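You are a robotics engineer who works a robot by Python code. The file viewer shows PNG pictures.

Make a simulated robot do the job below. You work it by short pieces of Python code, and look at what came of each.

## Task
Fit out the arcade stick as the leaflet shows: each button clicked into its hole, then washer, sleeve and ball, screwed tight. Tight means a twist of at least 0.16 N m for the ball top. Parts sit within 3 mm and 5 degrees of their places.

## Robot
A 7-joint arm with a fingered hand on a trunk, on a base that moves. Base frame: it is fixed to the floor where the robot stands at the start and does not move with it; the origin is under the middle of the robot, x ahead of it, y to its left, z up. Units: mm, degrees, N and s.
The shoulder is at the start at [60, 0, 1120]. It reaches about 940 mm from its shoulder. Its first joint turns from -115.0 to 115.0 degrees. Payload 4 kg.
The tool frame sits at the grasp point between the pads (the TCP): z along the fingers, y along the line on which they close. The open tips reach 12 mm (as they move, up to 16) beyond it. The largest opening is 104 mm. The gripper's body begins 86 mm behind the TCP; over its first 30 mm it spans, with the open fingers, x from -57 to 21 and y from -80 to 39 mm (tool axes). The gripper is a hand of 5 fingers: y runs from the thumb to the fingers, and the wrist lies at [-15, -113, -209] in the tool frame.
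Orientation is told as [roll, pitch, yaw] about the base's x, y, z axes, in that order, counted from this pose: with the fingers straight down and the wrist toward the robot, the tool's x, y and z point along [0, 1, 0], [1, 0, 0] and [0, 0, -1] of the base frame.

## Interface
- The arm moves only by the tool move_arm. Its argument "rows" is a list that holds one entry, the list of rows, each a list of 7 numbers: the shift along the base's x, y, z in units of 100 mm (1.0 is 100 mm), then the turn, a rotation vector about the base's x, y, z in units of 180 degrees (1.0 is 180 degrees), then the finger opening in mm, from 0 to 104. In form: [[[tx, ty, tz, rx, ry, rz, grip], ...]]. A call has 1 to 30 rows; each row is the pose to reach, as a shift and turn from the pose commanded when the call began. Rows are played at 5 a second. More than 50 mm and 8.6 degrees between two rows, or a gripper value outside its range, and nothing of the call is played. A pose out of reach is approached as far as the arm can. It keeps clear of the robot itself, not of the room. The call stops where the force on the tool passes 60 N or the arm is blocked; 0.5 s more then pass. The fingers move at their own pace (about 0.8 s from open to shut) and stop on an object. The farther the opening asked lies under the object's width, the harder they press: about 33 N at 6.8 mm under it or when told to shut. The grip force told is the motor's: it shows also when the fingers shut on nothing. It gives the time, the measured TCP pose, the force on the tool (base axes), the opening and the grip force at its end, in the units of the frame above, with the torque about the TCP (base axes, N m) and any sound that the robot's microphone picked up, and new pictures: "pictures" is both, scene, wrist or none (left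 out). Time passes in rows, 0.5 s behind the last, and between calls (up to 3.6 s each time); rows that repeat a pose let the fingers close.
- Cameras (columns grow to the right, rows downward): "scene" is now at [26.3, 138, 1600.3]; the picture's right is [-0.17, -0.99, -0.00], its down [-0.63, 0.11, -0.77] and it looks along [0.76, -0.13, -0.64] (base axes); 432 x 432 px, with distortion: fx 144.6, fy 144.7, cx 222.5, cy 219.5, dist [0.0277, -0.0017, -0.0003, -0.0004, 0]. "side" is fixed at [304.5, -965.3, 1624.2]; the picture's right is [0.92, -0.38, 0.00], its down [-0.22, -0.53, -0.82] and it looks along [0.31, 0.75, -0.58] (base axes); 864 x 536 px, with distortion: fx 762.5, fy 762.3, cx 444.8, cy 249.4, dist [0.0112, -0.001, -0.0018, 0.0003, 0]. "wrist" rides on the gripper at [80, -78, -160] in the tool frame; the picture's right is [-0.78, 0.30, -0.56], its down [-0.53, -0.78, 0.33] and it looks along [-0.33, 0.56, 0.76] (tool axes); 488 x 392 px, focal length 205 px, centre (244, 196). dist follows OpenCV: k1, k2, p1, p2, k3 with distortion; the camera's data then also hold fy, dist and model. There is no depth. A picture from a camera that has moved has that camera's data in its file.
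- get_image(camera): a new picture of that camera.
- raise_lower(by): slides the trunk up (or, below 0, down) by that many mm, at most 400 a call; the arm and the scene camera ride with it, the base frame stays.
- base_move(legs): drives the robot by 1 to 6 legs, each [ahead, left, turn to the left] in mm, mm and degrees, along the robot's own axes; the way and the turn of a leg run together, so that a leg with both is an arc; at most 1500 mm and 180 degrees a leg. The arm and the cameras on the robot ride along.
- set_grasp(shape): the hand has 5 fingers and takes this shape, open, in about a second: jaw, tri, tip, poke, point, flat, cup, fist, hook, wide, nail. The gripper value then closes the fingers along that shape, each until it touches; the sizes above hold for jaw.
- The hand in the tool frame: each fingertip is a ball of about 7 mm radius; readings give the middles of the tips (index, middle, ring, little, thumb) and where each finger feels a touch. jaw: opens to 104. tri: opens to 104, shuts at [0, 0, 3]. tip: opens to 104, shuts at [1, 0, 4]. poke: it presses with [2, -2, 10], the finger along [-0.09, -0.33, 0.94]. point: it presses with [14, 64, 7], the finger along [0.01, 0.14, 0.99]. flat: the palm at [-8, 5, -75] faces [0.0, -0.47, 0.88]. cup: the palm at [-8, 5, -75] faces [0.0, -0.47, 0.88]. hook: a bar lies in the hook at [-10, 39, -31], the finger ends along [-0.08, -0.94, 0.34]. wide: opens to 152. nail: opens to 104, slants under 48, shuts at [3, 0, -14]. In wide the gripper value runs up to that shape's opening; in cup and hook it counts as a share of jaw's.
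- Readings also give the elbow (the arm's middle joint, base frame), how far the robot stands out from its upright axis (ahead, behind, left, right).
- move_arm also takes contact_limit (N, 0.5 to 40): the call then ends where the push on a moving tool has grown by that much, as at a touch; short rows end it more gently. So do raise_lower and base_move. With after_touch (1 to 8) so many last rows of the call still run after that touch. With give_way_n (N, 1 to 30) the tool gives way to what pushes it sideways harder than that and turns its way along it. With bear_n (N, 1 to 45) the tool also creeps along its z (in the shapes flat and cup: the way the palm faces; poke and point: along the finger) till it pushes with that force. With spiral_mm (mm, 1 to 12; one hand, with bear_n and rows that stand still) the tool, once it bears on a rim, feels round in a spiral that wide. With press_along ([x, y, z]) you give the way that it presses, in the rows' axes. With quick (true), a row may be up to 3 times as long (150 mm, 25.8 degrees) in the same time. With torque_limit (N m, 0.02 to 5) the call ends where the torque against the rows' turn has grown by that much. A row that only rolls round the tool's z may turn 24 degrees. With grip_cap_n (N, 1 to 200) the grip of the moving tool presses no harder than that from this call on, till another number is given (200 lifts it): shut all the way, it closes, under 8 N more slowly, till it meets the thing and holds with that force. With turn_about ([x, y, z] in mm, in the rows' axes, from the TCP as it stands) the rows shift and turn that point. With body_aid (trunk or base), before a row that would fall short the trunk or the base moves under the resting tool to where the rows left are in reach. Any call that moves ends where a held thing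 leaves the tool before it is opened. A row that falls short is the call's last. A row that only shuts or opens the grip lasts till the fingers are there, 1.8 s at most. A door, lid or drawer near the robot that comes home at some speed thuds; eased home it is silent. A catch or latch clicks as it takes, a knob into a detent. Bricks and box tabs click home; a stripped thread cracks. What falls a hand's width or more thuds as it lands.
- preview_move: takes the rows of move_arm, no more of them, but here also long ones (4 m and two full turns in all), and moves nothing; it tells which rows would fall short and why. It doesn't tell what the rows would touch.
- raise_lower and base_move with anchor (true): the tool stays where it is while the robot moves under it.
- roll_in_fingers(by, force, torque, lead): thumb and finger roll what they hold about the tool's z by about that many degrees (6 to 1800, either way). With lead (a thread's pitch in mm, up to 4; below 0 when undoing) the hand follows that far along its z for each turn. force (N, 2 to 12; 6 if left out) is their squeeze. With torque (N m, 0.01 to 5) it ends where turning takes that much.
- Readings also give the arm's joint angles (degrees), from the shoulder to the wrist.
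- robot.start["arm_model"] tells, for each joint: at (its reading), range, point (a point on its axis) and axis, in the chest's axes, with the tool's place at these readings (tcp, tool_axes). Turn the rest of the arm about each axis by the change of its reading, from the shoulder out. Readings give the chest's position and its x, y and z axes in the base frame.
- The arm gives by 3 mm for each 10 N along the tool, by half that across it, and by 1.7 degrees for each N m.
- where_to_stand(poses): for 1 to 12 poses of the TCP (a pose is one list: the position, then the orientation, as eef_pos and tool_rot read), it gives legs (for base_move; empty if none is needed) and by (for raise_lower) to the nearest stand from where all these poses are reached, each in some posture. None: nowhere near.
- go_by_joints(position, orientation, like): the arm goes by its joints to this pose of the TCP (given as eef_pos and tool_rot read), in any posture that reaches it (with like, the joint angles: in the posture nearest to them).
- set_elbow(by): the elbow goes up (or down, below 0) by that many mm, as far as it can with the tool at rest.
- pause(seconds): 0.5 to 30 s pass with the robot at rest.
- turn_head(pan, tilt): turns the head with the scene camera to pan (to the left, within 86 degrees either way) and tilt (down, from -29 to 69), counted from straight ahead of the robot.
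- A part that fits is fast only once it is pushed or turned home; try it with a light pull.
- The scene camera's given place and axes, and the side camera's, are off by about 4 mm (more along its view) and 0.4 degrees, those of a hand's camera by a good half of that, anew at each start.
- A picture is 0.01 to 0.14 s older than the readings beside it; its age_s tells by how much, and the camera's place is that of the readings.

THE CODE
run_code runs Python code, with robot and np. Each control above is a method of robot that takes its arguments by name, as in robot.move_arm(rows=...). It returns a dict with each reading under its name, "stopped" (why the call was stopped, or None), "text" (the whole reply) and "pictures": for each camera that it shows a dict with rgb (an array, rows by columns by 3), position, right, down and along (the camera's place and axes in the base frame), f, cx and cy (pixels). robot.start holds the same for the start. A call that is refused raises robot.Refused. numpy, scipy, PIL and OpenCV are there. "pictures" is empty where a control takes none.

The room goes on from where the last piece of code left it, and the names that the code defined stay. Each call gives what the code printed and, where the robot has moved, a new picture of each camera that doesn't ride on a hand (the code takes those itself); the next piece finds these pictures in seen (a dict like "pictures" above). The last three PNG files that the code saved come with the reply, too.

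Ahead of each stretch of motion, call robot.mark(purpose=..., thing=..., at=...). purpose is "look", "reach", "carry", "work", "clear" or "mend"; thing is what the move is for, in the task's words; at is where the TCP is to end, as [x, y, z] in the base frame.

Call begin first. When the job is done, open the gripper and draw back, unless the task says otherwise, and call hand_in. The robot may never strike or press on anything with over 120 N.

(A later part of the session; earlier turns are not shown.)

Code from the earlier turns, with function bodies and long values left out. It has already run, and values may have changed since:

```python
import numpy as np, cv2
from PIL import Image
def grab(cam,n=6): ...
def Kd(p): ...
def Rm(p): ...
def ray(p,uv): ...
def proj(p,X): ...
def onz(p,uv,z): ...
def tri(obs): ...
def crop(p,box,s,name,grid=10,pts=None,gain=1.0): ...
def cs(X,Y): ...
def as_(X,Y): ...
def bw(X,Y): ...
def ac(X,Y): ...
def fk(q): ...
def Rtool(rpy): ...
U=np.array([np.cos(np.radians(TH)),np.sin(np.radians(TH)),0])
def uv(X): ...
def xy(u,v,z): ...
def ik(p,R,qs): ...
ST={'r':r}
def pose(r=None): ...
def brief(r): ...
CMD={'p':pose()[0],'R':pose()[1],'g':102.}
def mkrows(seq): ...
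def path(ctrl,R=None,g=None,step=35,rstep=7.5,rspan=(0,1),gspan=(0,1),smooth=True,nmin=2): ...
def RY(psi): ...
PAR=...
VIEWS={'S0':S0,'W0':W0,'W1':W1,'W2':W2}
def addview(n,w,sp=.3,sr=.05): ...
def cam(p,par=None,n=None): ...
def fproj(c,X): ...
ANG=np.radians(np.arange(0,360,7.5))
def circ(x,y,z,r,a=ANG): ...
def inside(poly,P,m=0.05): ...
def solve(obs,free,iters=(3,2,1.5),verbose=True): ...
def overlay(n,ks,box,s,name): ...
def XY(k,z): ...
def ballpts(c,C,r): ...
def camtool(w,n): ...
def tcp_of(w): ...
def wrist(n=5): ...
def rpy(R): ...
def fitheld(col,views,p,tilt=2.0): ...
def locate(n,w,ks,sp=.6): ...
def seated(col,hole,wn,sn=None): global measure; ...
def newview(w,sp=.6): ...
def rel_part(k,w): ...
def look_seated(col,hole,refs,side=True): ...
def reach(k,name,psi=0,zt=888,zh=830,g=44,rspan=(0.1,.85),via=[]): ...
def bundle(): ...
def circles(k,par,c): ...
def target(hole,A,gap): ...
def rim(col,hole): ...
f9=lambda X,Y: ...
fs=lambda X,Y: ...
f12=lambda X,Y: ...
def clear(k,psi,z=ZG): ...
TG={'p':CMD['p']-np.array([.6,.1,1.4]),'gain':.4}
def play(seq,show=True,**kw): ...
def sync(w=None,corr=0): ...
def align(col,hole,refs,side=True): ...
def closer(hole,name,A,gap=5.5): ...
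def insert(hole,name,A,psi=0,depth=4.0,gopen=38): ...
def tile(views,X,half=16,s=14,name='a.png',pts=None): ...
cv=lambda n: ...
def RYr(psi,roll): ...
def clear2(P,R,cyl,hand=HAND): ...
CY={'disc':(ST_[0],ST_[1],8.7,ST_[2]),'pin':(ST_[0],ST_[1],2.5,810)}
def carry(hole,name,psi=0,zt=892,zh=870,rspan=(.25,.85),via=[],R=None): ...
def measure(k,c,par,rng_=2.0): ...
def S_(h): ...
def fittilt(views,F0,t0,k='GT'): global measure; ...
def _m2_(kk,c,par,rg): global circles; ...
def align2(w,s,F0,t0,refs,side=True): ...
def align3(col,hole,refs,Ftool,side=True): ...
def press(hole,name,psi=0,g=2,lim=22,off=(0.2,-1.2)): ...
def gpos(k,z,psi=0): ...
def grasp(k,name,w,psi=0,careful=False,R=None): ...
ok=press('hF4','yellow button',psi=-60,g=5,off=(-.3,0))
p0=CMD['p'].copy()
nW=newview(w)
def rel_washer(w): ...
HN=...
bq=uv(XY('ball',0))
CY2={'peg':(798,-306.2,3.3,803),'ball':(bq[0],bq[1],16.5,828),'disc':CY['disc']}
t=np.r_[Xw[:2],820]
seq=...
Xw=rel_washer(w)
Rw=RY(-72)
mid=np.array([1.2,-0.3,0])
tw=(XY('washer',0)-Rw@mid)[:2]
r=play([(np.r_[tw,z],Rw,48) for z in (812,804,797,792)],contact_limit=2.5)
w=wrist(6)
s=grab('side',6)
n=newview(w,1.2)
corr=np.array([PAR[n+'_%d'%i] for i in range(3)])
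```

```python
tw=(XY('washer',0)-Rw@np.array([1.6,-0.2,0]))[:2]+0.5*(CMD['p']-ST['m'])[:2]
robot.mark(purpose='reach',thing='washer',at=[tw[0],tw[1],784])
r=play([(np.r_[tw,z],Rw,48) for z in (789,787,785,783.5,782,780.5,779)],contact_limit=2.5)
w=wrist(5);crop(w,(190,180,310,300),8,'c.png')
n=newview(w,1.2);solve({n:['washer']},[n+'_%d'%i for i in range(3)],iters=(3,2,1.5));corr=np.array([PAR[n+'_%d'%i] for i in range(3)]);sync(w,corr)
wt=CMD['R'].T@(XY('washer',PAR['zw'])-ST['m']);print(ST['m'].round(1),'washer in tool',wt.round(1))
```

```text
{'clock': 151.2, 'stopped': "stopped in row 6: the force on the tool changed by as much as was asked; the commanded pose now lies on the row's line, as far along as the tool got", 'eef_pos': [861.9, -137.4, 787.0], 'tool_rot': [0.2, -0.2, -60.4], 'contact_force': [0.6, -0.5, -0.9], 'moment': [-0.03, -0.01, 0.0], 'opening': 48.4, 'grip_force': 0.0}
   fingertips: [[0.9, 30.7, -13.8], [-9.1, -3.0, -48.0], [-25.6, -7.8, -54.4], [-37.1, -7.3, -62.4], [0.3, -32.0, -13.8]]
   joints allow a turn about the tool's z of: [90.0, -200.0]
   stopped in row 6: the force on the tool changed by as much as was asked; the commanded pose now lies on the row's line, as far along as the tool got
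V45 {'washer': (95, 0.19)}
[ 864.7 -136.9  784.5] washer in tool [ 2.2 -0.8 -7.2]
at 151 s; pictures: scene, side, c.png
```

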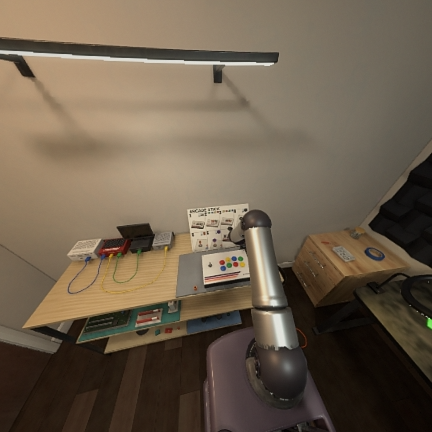

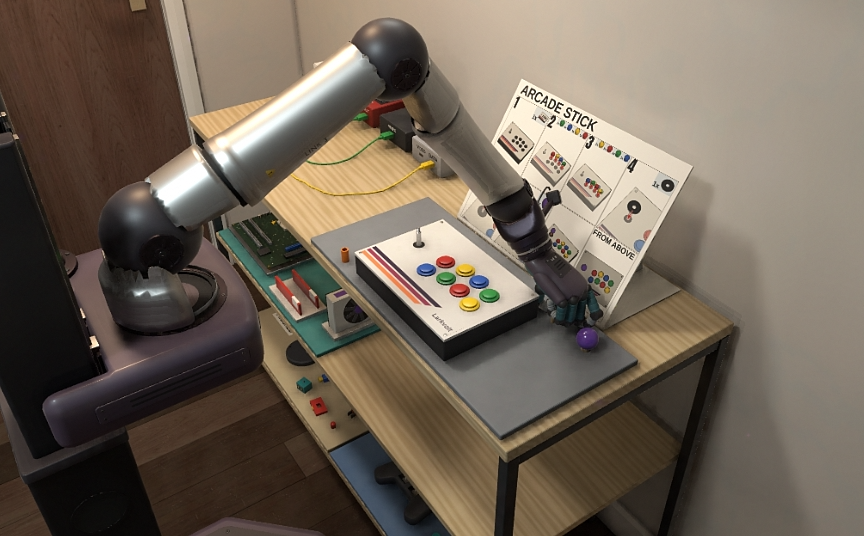

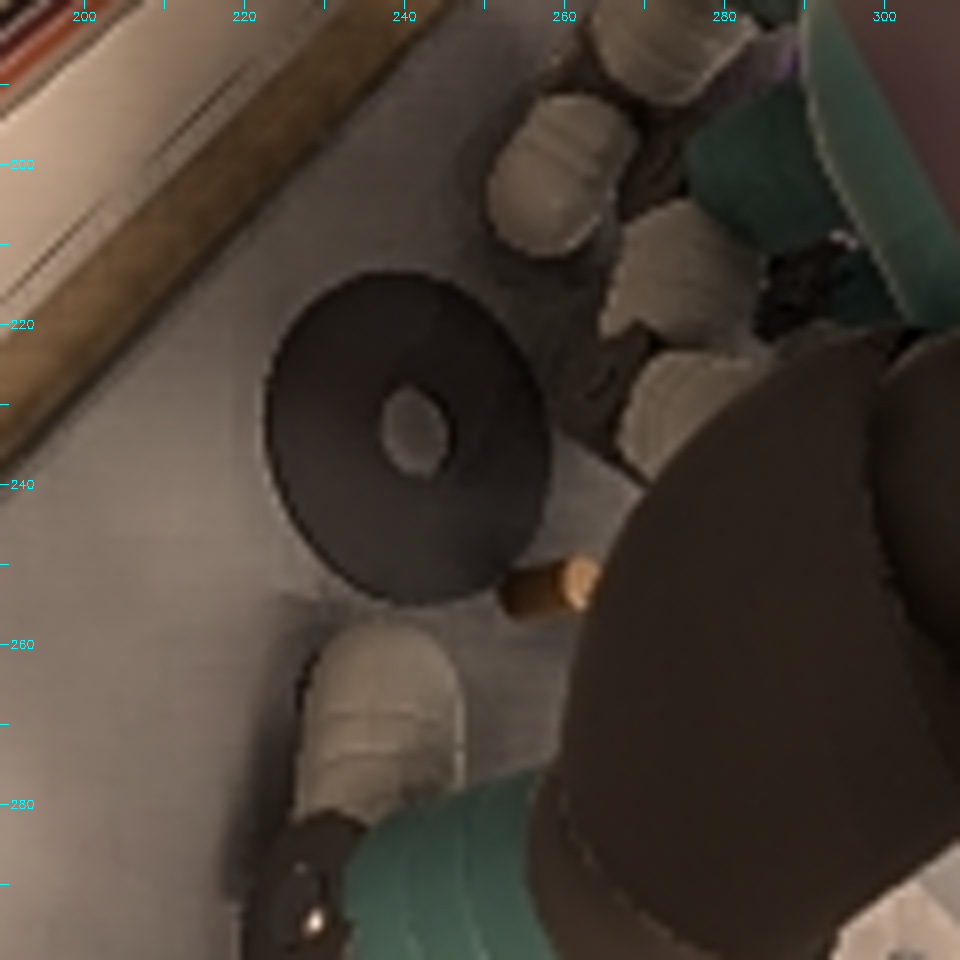

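```python
robot.mark(purpose='reach',thing='washer',at=list(CMD['p']))
r=robot.move_arm(rows=[[[0,0,0,0,0,0,48]]*3],bear_n=3);brief(r)
r=robot.move_arm(rows=[[[0,0,0,0,0,0,0]]*4],bear_n=3,grip_cap_n=5);ST['r']=r;brief(r)
TG['gain']=1;sync();CMD['g']=0
w=wrist(5);crop(w,(190,180,310,300),8,'c.png')
```

```text
{'clock': 151.9, 'stopped': None, 'eef_pos': [862.4, -136.4, 785.7], 'tool_rot': [0.1, -0.3, -60.4], 'contact_force': [-1.3, -1.1, 3.5], 'moment': [0.09, 0.06, 0.05], 'opening': 48.4, 'grip_force': 0.0}
   mean force: [-0.72, -0.4, 2.62]
   fingertips: [[0.9, 30.7, -13.8], [-9.1, -3.0, -48.0], [-25.6, -7.8, -54.4], [-37.1, -7.3, -62.4], [0.7, -31.1, -13.9]]
   touch: [[4.1, 27.3, -5.5], -, -, -, [-3.4, -26.2, -6.4]]
   joints allow a turn about the tool's z of: [90.0, -200.0]
{'clock': 153.3, 'stopped': None, 'eef_pos': [862.7, -136.3, 785.1], 'tool_rot': [0.1, -0.3, -60.4], 'contact_force': [-0.8, 0.1, 1.7], 'moment': [-0.01, -0.07, -0.03], 'opening': 31.2, 'grip_force': 5.6}
   mean force: [0.3, -0.62, 2.06]
   fingertips: [[1.9, 21.9, -13.9], [-8.7, -3.8, -50.6], [-24.8, -6.7, -58.6], [-36.8, -8.1, -64.2], [1.2, -24.6, -14.6]]
   touch: [[6.9, 19.4, -6.6], -, -, -, [0.6, -19.1, -7.8]]
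   joints allow a turn about the tool's z of: [90.0, -200.0]
at 153 s; pictures: scene, side, c.png
```

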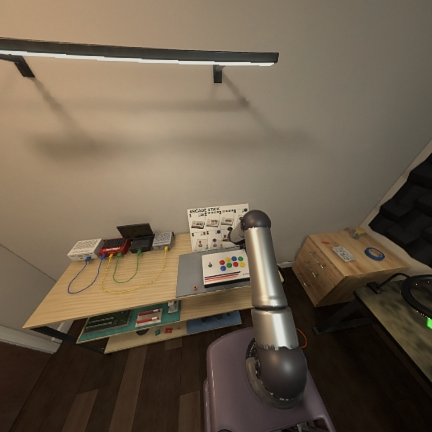

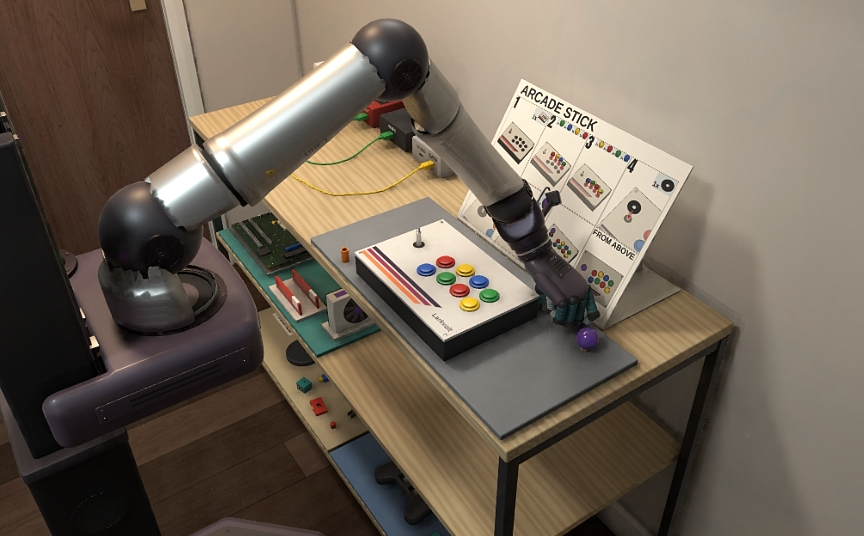

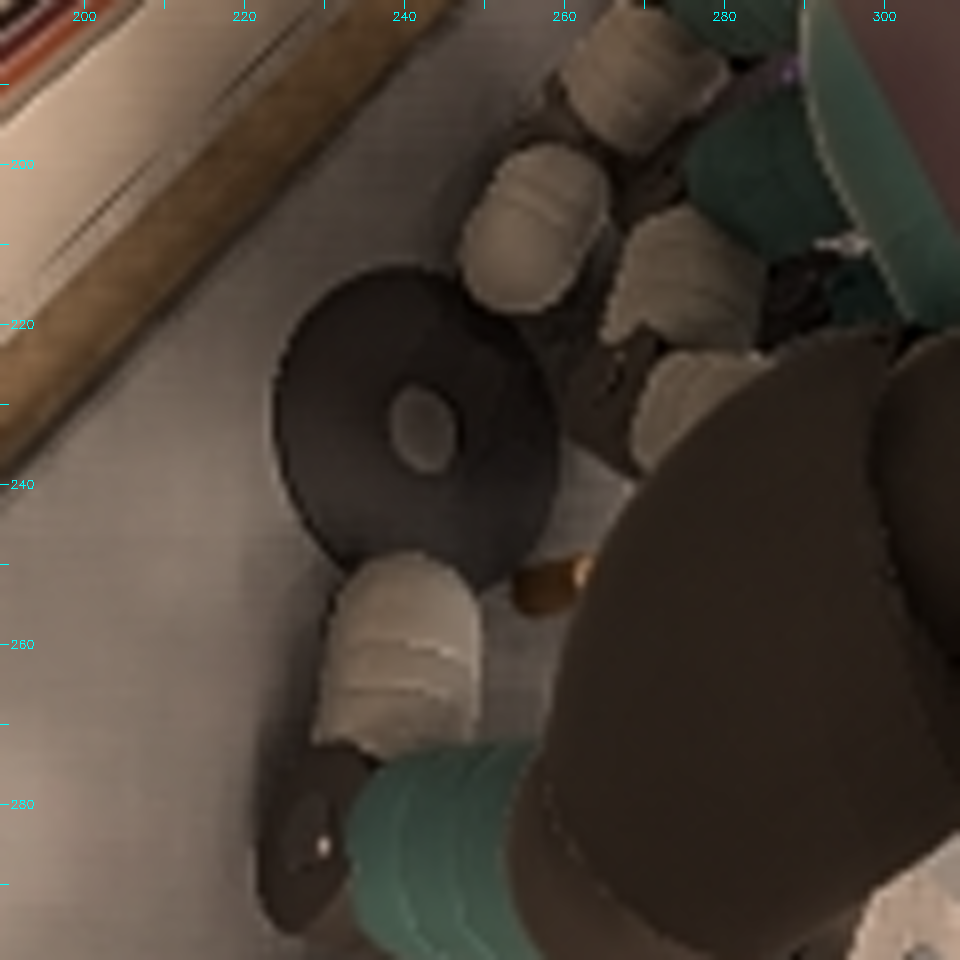

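```python
p=CMD['p'].copy()
robot.mark(purpose='carry',thing='washer',at=[694,93,838])
r=play([(p+[0,0,z]+U*min(z/8,1.0),Rw,0) for z in (4,11,19,27,35)]);sync()
w=wrist(5);s=grab('side',5);crop(w,(190,180,310,300),8,'a.png');crop(s,(510,250,620,350),9,'b.png')
vs=['Wc','V23','V24','Wf','V26','V36']
def tile(views,X,half=16,s=14,name='a.png',pts=None):
    ims=[]
    for n in views:
        c=cam(VIEWS[n],PAR,n);u,v=fproj(c,np.array([X]))[0].round().astype(int)
        u=int(np.clip(u,half,c['rgb'].shape[1]-half));v=int(np.clip(v,half,c['rgb'].shape[0]-half))
        crop(c,(u-half,v-half,u+half,v+half),s,'/tmp/t.jpg',grid=5,pts=None if pts is None else fproj(c,pts));ims.append(np.array(Image.open('/tmp/t.jpg')));print(n,u-half,v-half)
    while len(ims)%3: ims.append(ims[0]*0)
    Image.fromarray(np.vstack([np.hstack(ims[i:i+3]) for i in range(0,len(ims),3)])).save(name)
tile(['Wc','V23','Wf','V26','V36','S0'],np.array([692.9,92,856.]),half=24,s=10,name='c.png')
```

```text
{'clock': 155.0, 'stopped': 'stopped in row 5: the held thing left the tool; the commanded pose is now the measured one', 'eef_pos': [865.4, -136.7, 812.7], 'tool_rot': [-0.2, 0.4, -60.5], 'contact_force': [-0.2, -0.3, 0.1], 'moment': [-0.02, 0.02, 0.03], 'opening': 17.2, 'grip_force': 0.0}
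   fingertips: [[2.8, 14.5, -14.9], [-8.4, -3.8, -46.4], [-25.4, -7.0, -54.8], [-36.9, -7.5, -62.2], [2.0, -16.9, -16.0]]
   joints allow a turn about the tool's z of: [90.0, -200.0]
   stopped in row 5: the held thing left the tool; the commanded pose is now the measured one
Wc 140 183
V23 119 230
Wf 131 183
V26 110 133
V36 96 326
S0 394 213
at 155 s; pictures: scene, side, a.png, b.png, c.png
```

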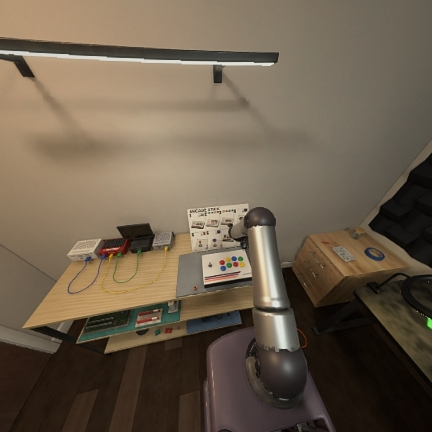

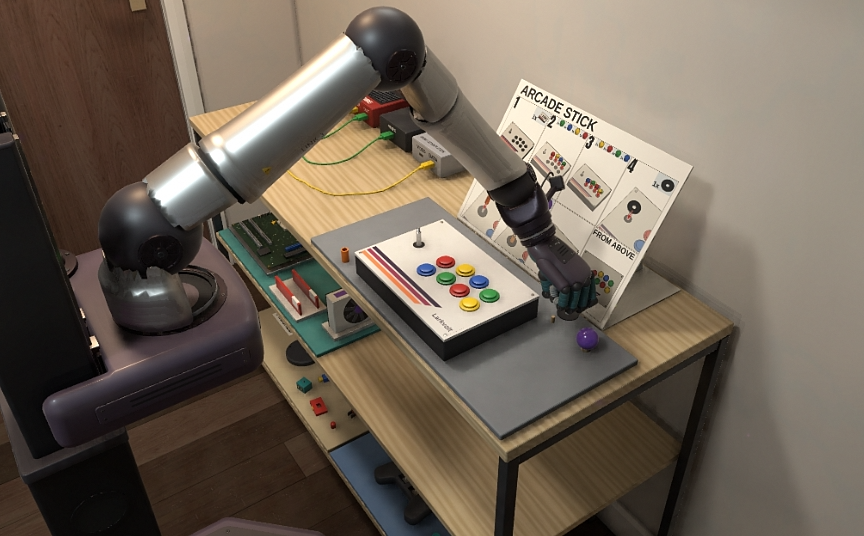

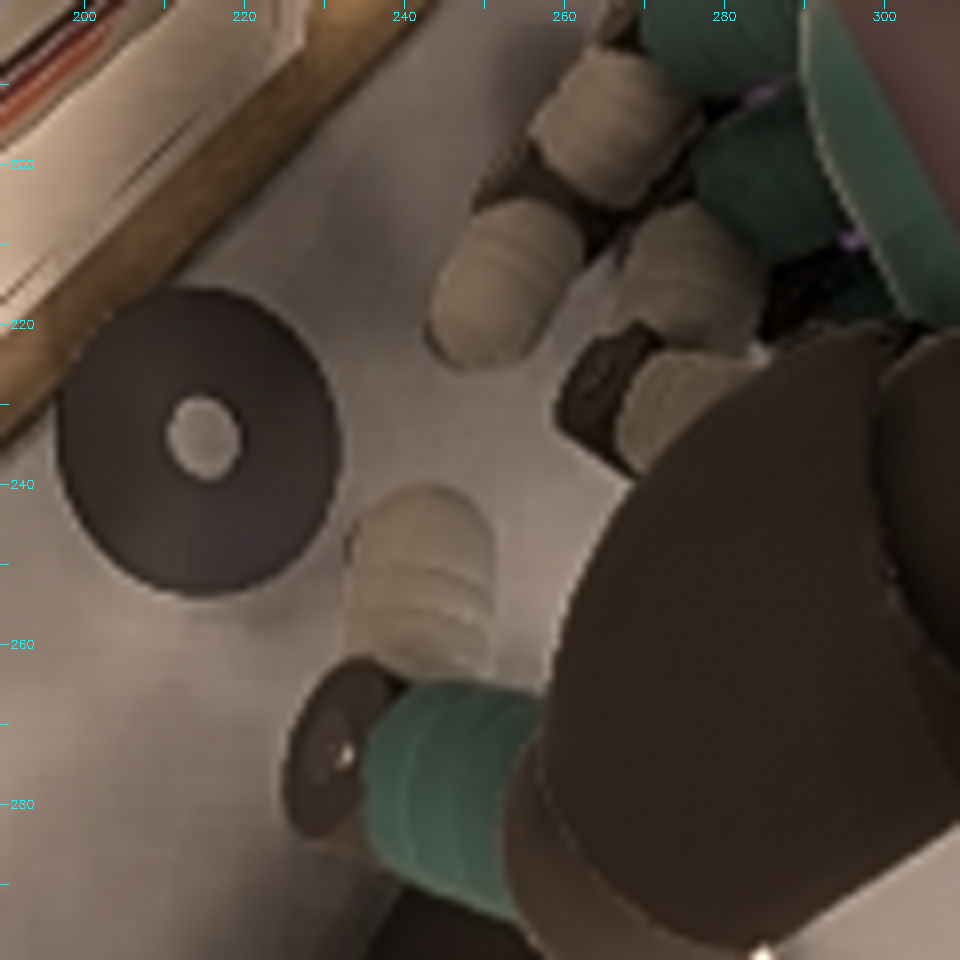

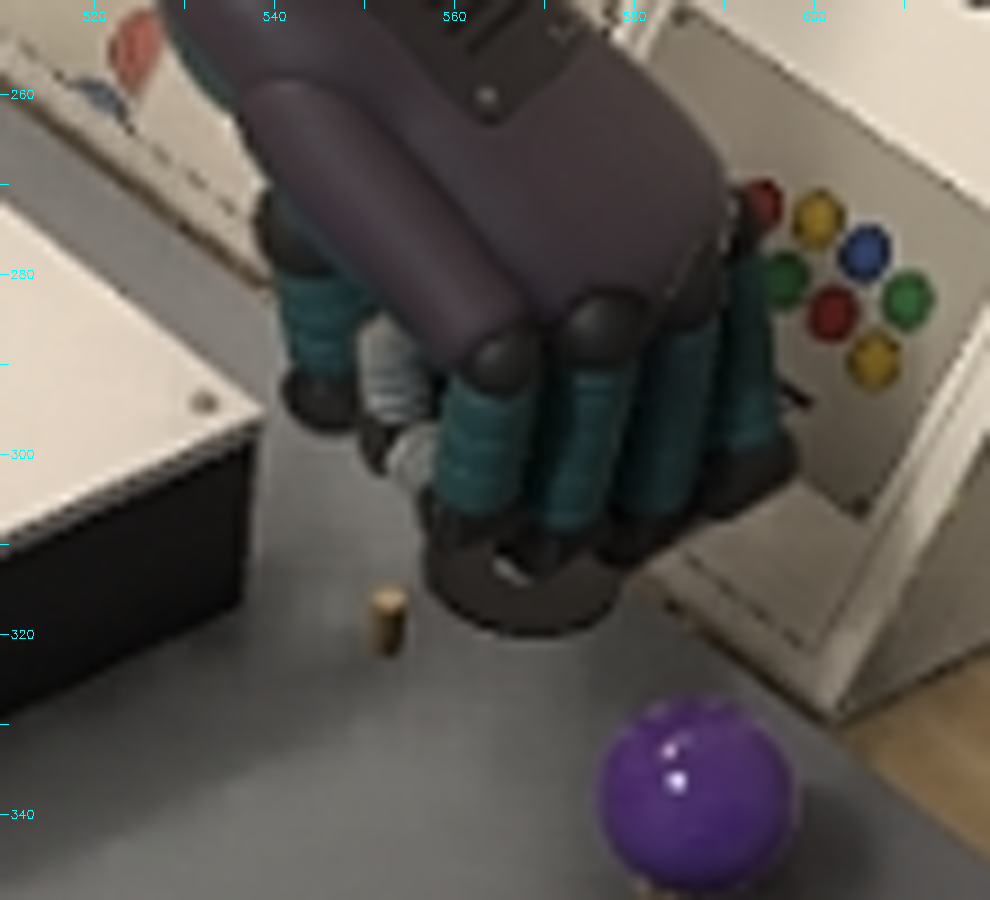

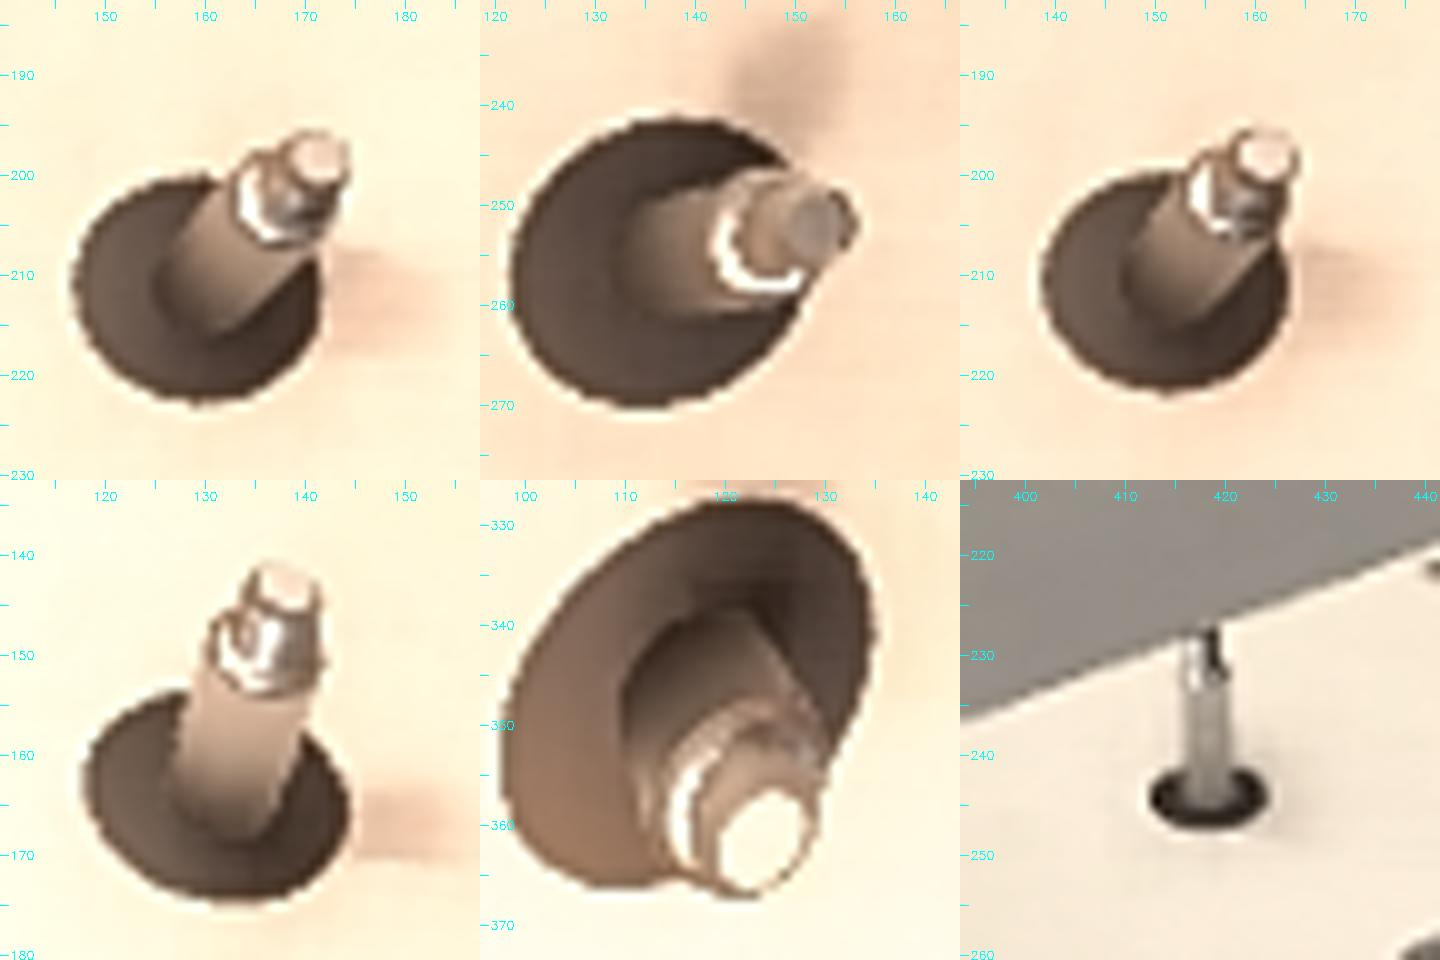

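```python
n=newview(w,1.0);PAR['washerx'],PAR['washery']=onz(cam(w,PAR),(214.5,234.5),PAR['zw'])[:2]
solve({n:['washer']},['washerx','washery'],iters=(3,2,1.5));print(uv(XY('washer',0)).round(1))
c=cam(w,PAR)
for px in((200,217.5),(215,205.5),(235,190)): print('mat edge',uv(onz(c,px,790.5)).round(1))
CY2['peg']=(798,-306.2,3.3,803)
HN.update({'idx':(1,31,-14,8),'iDIP':(3,47,-18,8),'iPIP':(8,58,-38,9),'th':(1,-31,-14,8),'thIP':(0,-52,-28,9),'thMP':(0,-50,-55,11),'rDIP':(-26,0,-33,7.5)})
for psi in(-72,-78,-84,-90,-96): print(psi,clear2(XY('washer',784),RY(psi),CY2,HN))
# shaft
obs=[('Wc',(171.2,198.3)),('V23',(151.9,251.9)),('Wf',(161.1,198.2)),('V26',(138.0,143.3)),('V36',(123.6,361.7))]
Xt,e=tri([(cv(a),b) for a,b in obs]);print('shaft top',Xt.round(2),np.round(e,2))
obs=[('Wc',(159.3,211.4)),('V23',(136.0,255.8)),('Wf',(151.0,210.8)),('V26',(131.2,164.2)),('S0',(418.2,244.2))]
Xb,e=tri([(cv(a),b) for a,b in obs]);print('shaft base',Xb.round(2),np.round(e,2))
sx,sy=Xt[:2]
model=np.concatenate([circ(sx,sy,z,r_,ANG[::2]) for z,r_ in((841.4,10),(841.4,4.4),(Xt[2]-9,4.4),(Xt[2]-9,3),(Xt[2],2.8))])
tile(['Wc','V23','Wf','V26','V36','S0'],np.array([692.9,92,856.]),half=24,s=10,name='c.png',pts=model)
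```

```text
V46 {'washer': (95, 0.29)}
[ 832.8 -305.6    0. ]
mat edge [ 854.6 -306.5  790.5]
mat edge [ 852.5 -328.1  790.5]
mat edge [ 848.9 -361.6  790.5]
-72 [('LiDIP', 8.9), ('pegrDIP', 9.3), ('LiPIP', 10.5), ('Lidx', 13.0)]
-78 [('pegrDIP', 8.2), ('LiDIP', 13.0), ('LiPIP', 15.5), ('Lidx', 15.7)]
-84 [('pegrDIP', 7.7), ('ClDIP', 13.5), ('peglPIP', 14.8), ('peglDIP', 16.1)]
-90 [('pegrDIP', 7.5), ('ClDIP', 10.6), ('peglPIP', 12.5), ('pegrPIP', 12.8)]
-96 [('pegrDIP', 7.8), ('ClDIP', 8.7), ('pegrPIP', 9.3), ('peglPIP', 10.8)]
shaft top [692.78  92.57 878.44] [0.1  0.2  0.14 0.25 0.32]
shaft base [693.03  92.91 840.49] [0.36 0.43 0.07 0.18 0.23]
Wc 140 183
V23 119 230
Wf 131 183
V26 110 133
V36 96 326
S0 394 213
at 155 s; pictures: c.png
```

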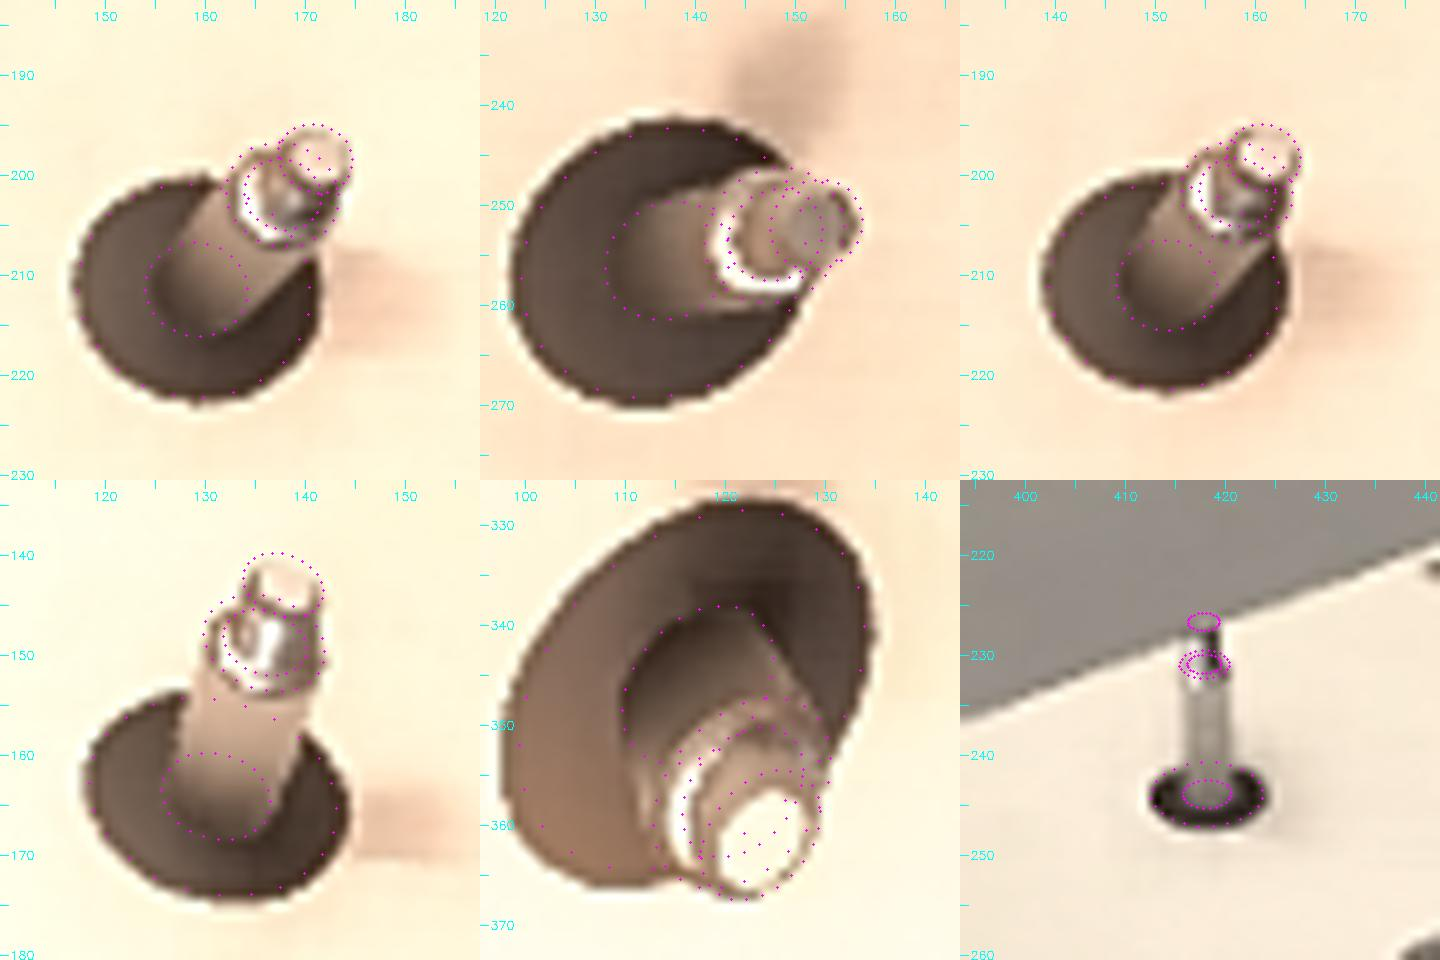

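```python
Rw=RY(-84);sync(w)
want=np.array([1.0,-0.4,0])
tw=(XY('washer',0)-Rw@want)[:2]
robot.mark(purpose='mend',thing='washer',at=[tw[0],tw[1],784])
seq=path([np.r_[tw,802],np.r_[tw,792]],R=Rw,g=48,step=6,rstep=5,gspan=(0,.25),rspan=(0,.7),nmin=6)
r=play(seq,contact_limit=2.5);sync()
def see_washer(name):
    w=wrist(6);n=newview(w,1.2);solve({n:['washer']},[n+'_%d'%i for i in range(3)],iters=(3,2,1.5));corr=np.array([PAR[n+'_%d'%i] for i in range(3)]);sync(w,corr)
    wt=CMD['R'].T@(XY('washer',PAR['zw'])-ST['m']);print(ST['m'].round(1),'washer in tool',wt.round(1));crop(w,(200,185,300,285),10,name,gain=1.5);return wt
wt=see_washer('a.png')
assert not r['stopped'] and r['opening']>46
tw=(XY('washer',0)-Rw@want)[:2]+0.5*(CMD['p']-ST['m'])[:2]
r=play([(np.r_[tw,z],Rw,48) for z in (789,787,785,783.5,782,780.5,779)],contact_limit=2.5)
wt=see_washer('b.png')
```

```text
{'clock': 157.1, 'stopped': None, 'eef_pos': [875.7, -127.3, 793.7], 'tool_rot': [0.0, 0.1, -71.9], 'contact_force': [-0.3, 0.2, 0.1], 'moment': [0.0, -0.01, -0.01], 'opening': 47.9, 'grip_force': 0.1}
   fingertips: [[0.3, 30.7, -12.6], [-8.1, -2.9, -47.1], [-25.4, -7.0, -54.8], [-36.3, -8.3, -61.3], [1.1, -32.1, -14.2]]
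   joints allow a turn about the tool's z of: [70.0, -200.0]
V47 {'washer': (93, 0.21)}
[ 876.7 -127.9  793.3] washer in tool [ 1.3 -0.2  1.6]
{'clock': 158.7, 'stopped': "stopped in row 6: the force on the tool changed by as much as was asked; the commanded pose now lies on the row's line, as far along as the tool got", 'eef_pos': [874.9, -125.4, 786.1], 'tool_rot': [0.1, 0.1, -72.5], 'contact_force': [-0.1, 0.6, 0.6], 'moment': [-0.01, 0.0, -0.01], 'opening': 48.2, 'grip_force': 0.1}
   fingertips: [[1.0, 31.2, -14.4], [-8.1, -2.9, -47.1], [-25.4, -7.0, -54.8], [-36.3, -8.3, -61.3], [0.5, -30.8, -13.8]]
   touch: [[4.4, 28.1, -5.6], -, -, -, -]
   joints allow a turn about the tool's z of: [70.0, -200.0]
   stopped in row 6: the force on the tool changed by as much as was asked; the commanded pose now lies on the row's line, as far along as the tool got
V48 {'washer': (91, 0.2)}
[ 877.  -127.2  785.1] washer in tool [ 0.8  0.4 -6.7]
at 159 s; pictures: scene, side, a.png, b.png
```

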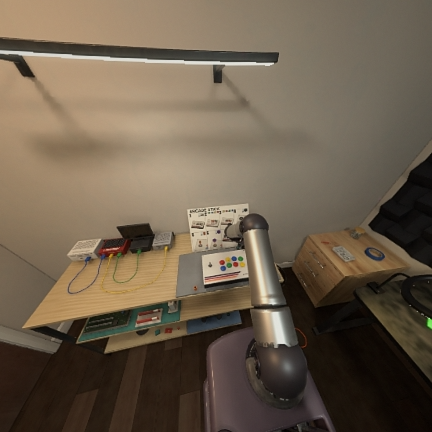

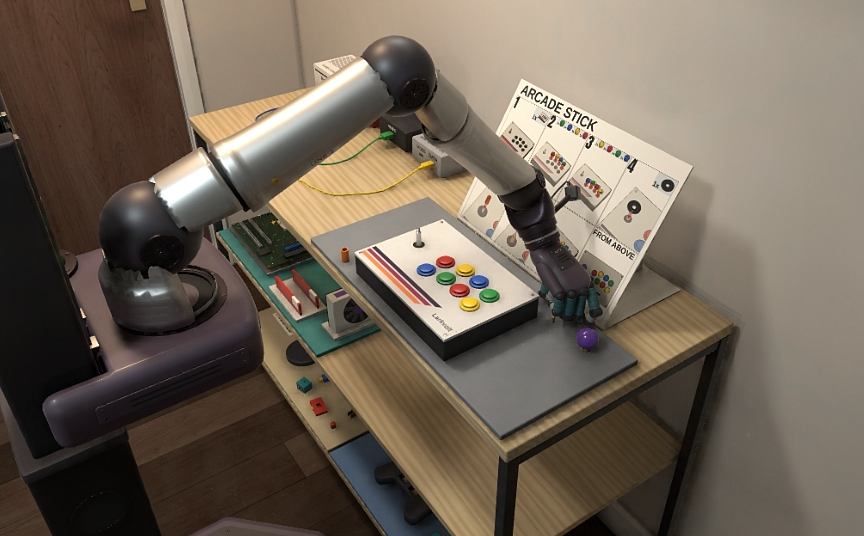

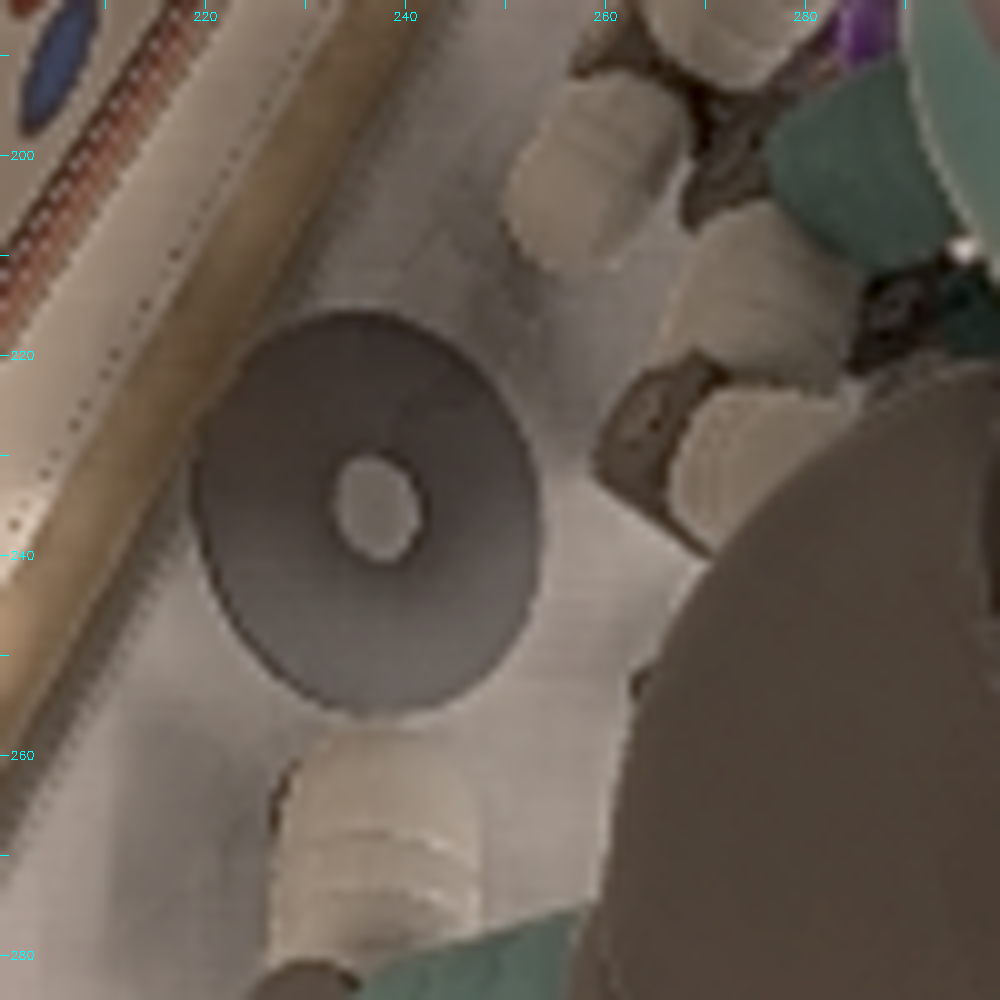

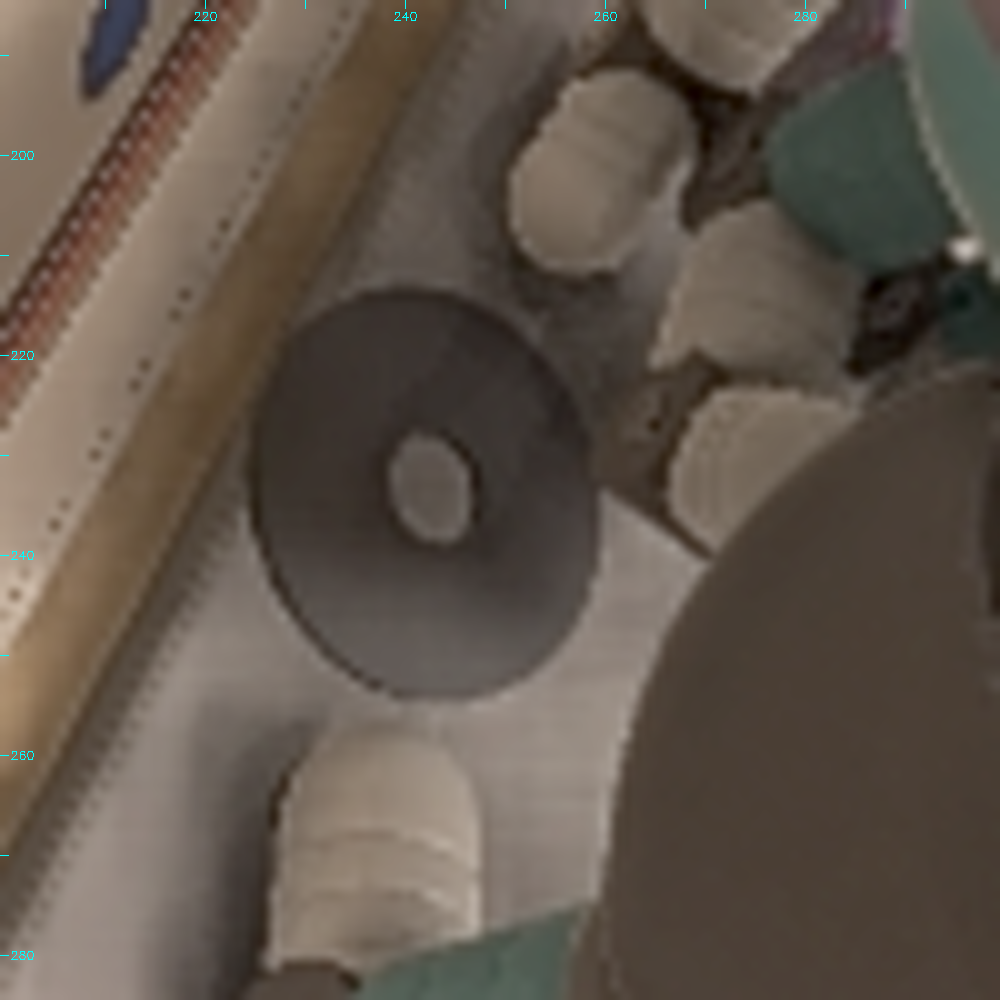

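```python
robot.mark(purpose='mend',thing='washer',at=list(CMD['p']))
r=robot.move_arm(rows=[[[0,0,0,0,0,0,48]]*3],bear_n=4);brief(r)
r=robot.move_arm(rows=[[[0,0,0,0,0,0,0]]*5],bear_n=4,grip_cap_n=9);ST['r']=r;brief(r)
TG['gain']=1;sync();CMD['g']=0
wt=see_washer('a.png')
```

```text
{'clock': 159.5, 'stopped': None, 'eef_pos': [875.0, -125.5, 785.6], 'tool_rot': [0.2, 0.1, -72.5], 'contact_force': [1.2, 1.3, 5.1], 'moment': [0.05, -0.01, -0.05], 'opening': 47.2, 'grip_force': 0.0}
   mean force: [0.07, 0.76, 3.15]
   fingertips: [[1.0, 31.2, -14.4], [-8.1, -2.9, -47.1], [-25.4, -7.0, -54.8], [-36.3, -8.3, -61.3], [1.0, -31.7, -13.9]]
   touch: [[4.2, 27.9, -6.0], -, -, -, [-2.4, -26.1, -6.5]]
   joints allow a turn about the tool's z of: [60.0, -200.0]
{'clock': 161.1, 'stopped': None, 'eef_pos': [876.0, -126.2, 785.2], 'tool_rot': [0.1, 0.0, -72.5], 'contact_force': [-0.9, -0.1, 5.3], 'moment': [-0.02, -0.01, -0.01], 'opening': 30.2, 'grip_force': 8.9}
   mean force: [0.07, -1.17, 3.13]
   fingertips: [[2.3, 22.6, -14.2], [-8.3, -2.7, -49.8], [-24.7, -7.2, -57.9], [-36.4, -7.9, -65.1], [2.2, -24.0, -15.0]]
   touch: [[0.2, 16.5, -7.7], -, -, -, [-2.1, -19.2, -6.6]]
   joints allow a turn about the tool's z of: [60.0, -200.0]
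V49 {'washer': (79, 0.23)}
[ 878.7 -127.5  784.1] washer in tool [-0.8 -0.4 -7.6]
at 161 s; pictures: scene, side, a.png
```

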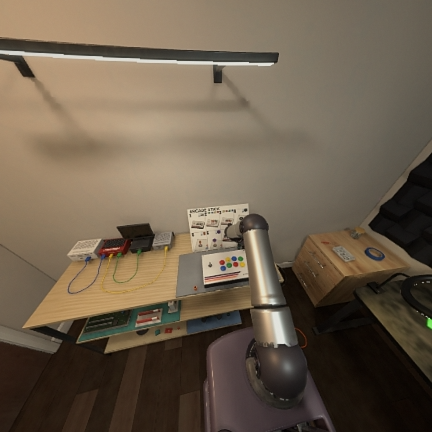

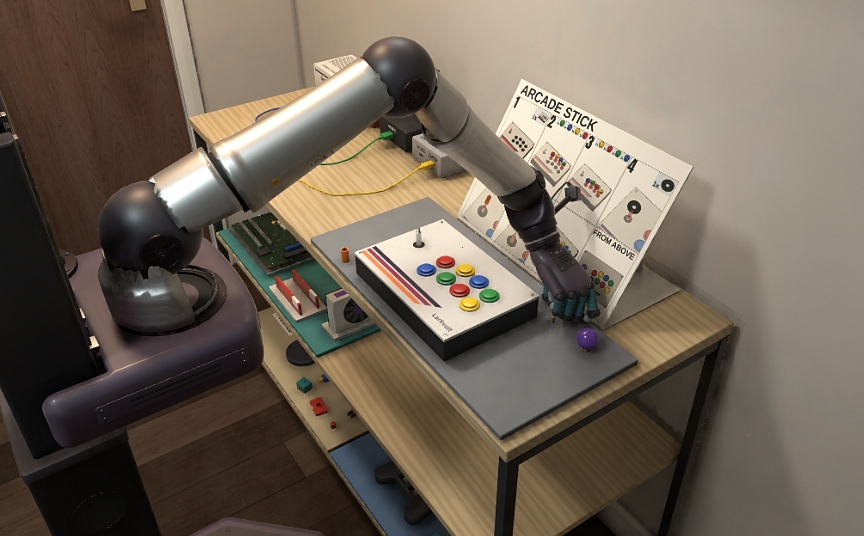

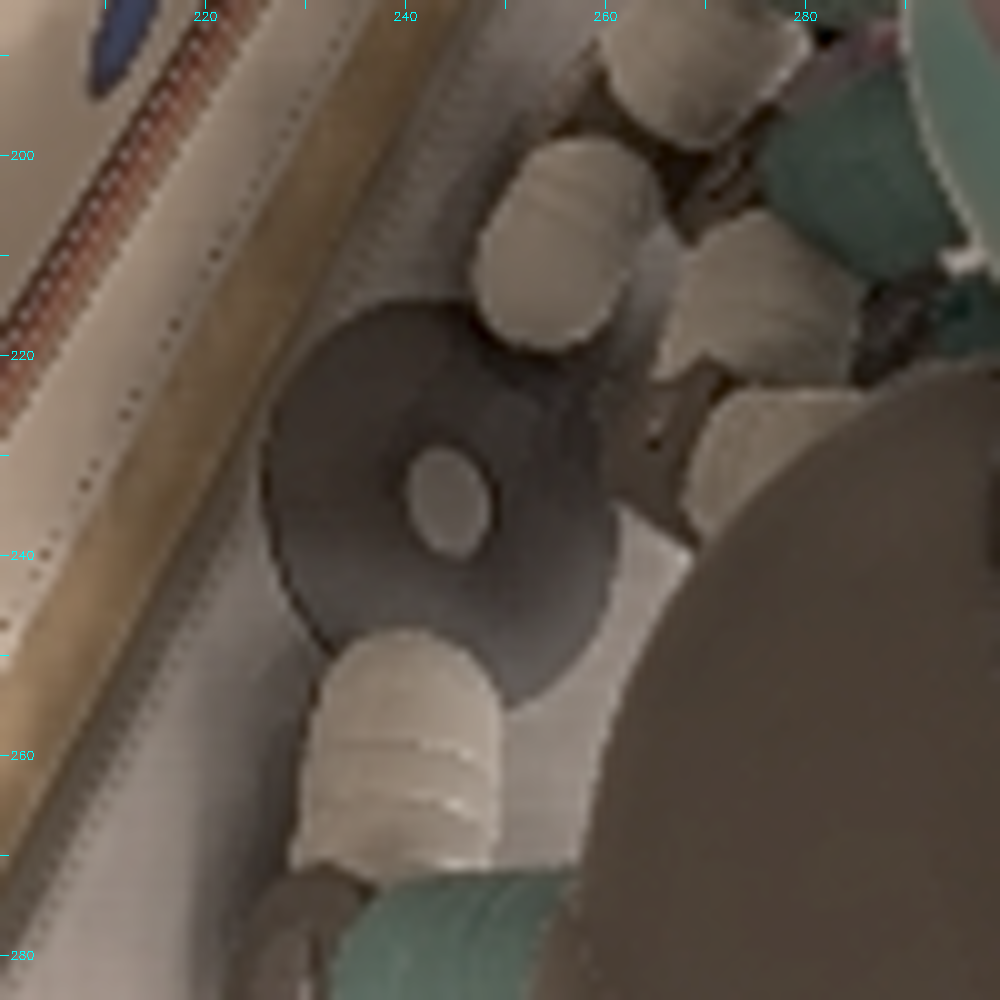

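```python
p=CMD['p'].copy();Rw=CMD['R'].copy()
robot.mark(purpose='carry',thing='washer',at=[693,93,838])
r=play([(p+[0,0,z],Rw,0) for z in (2,6,13,21)]);sync()
w=wrist(6);s=grab('side',5);crop(w,(200,185,300,285),10,'a.png',gain=1.5);crop(s,(510,250,620,350),9,'b.png',gain=1.3)
```

```text
{'clock': 162.5, 'stopped': None, 'eef_pos': [876.0, -127.5, 804.6], 'tool_rot': [0.1, 0.1, -72.5], 'contact_force': [0.8, 0.6, 0.8], 'moment': [0.0, 0.03, 0.02], 'opening': 28.6, 'grip_force': 9.2}
   fingertips: [[2.8, 21.1, -13.2], [-8.4, -1.8, -59.4], [-25.0, -5.7, -66.7], [-36.4, -4.2, -69.6], [2.4, -24.6, -14.1]]
   touch: [[-2.6, 17.4, -7.6], -, -, -, [-2.3, -18.4, -7.1]]
   joints allow a turn about the tool's z of: [70.0, -200.0]
at 163 s; pictures: scene, side, a.png, b.png
```

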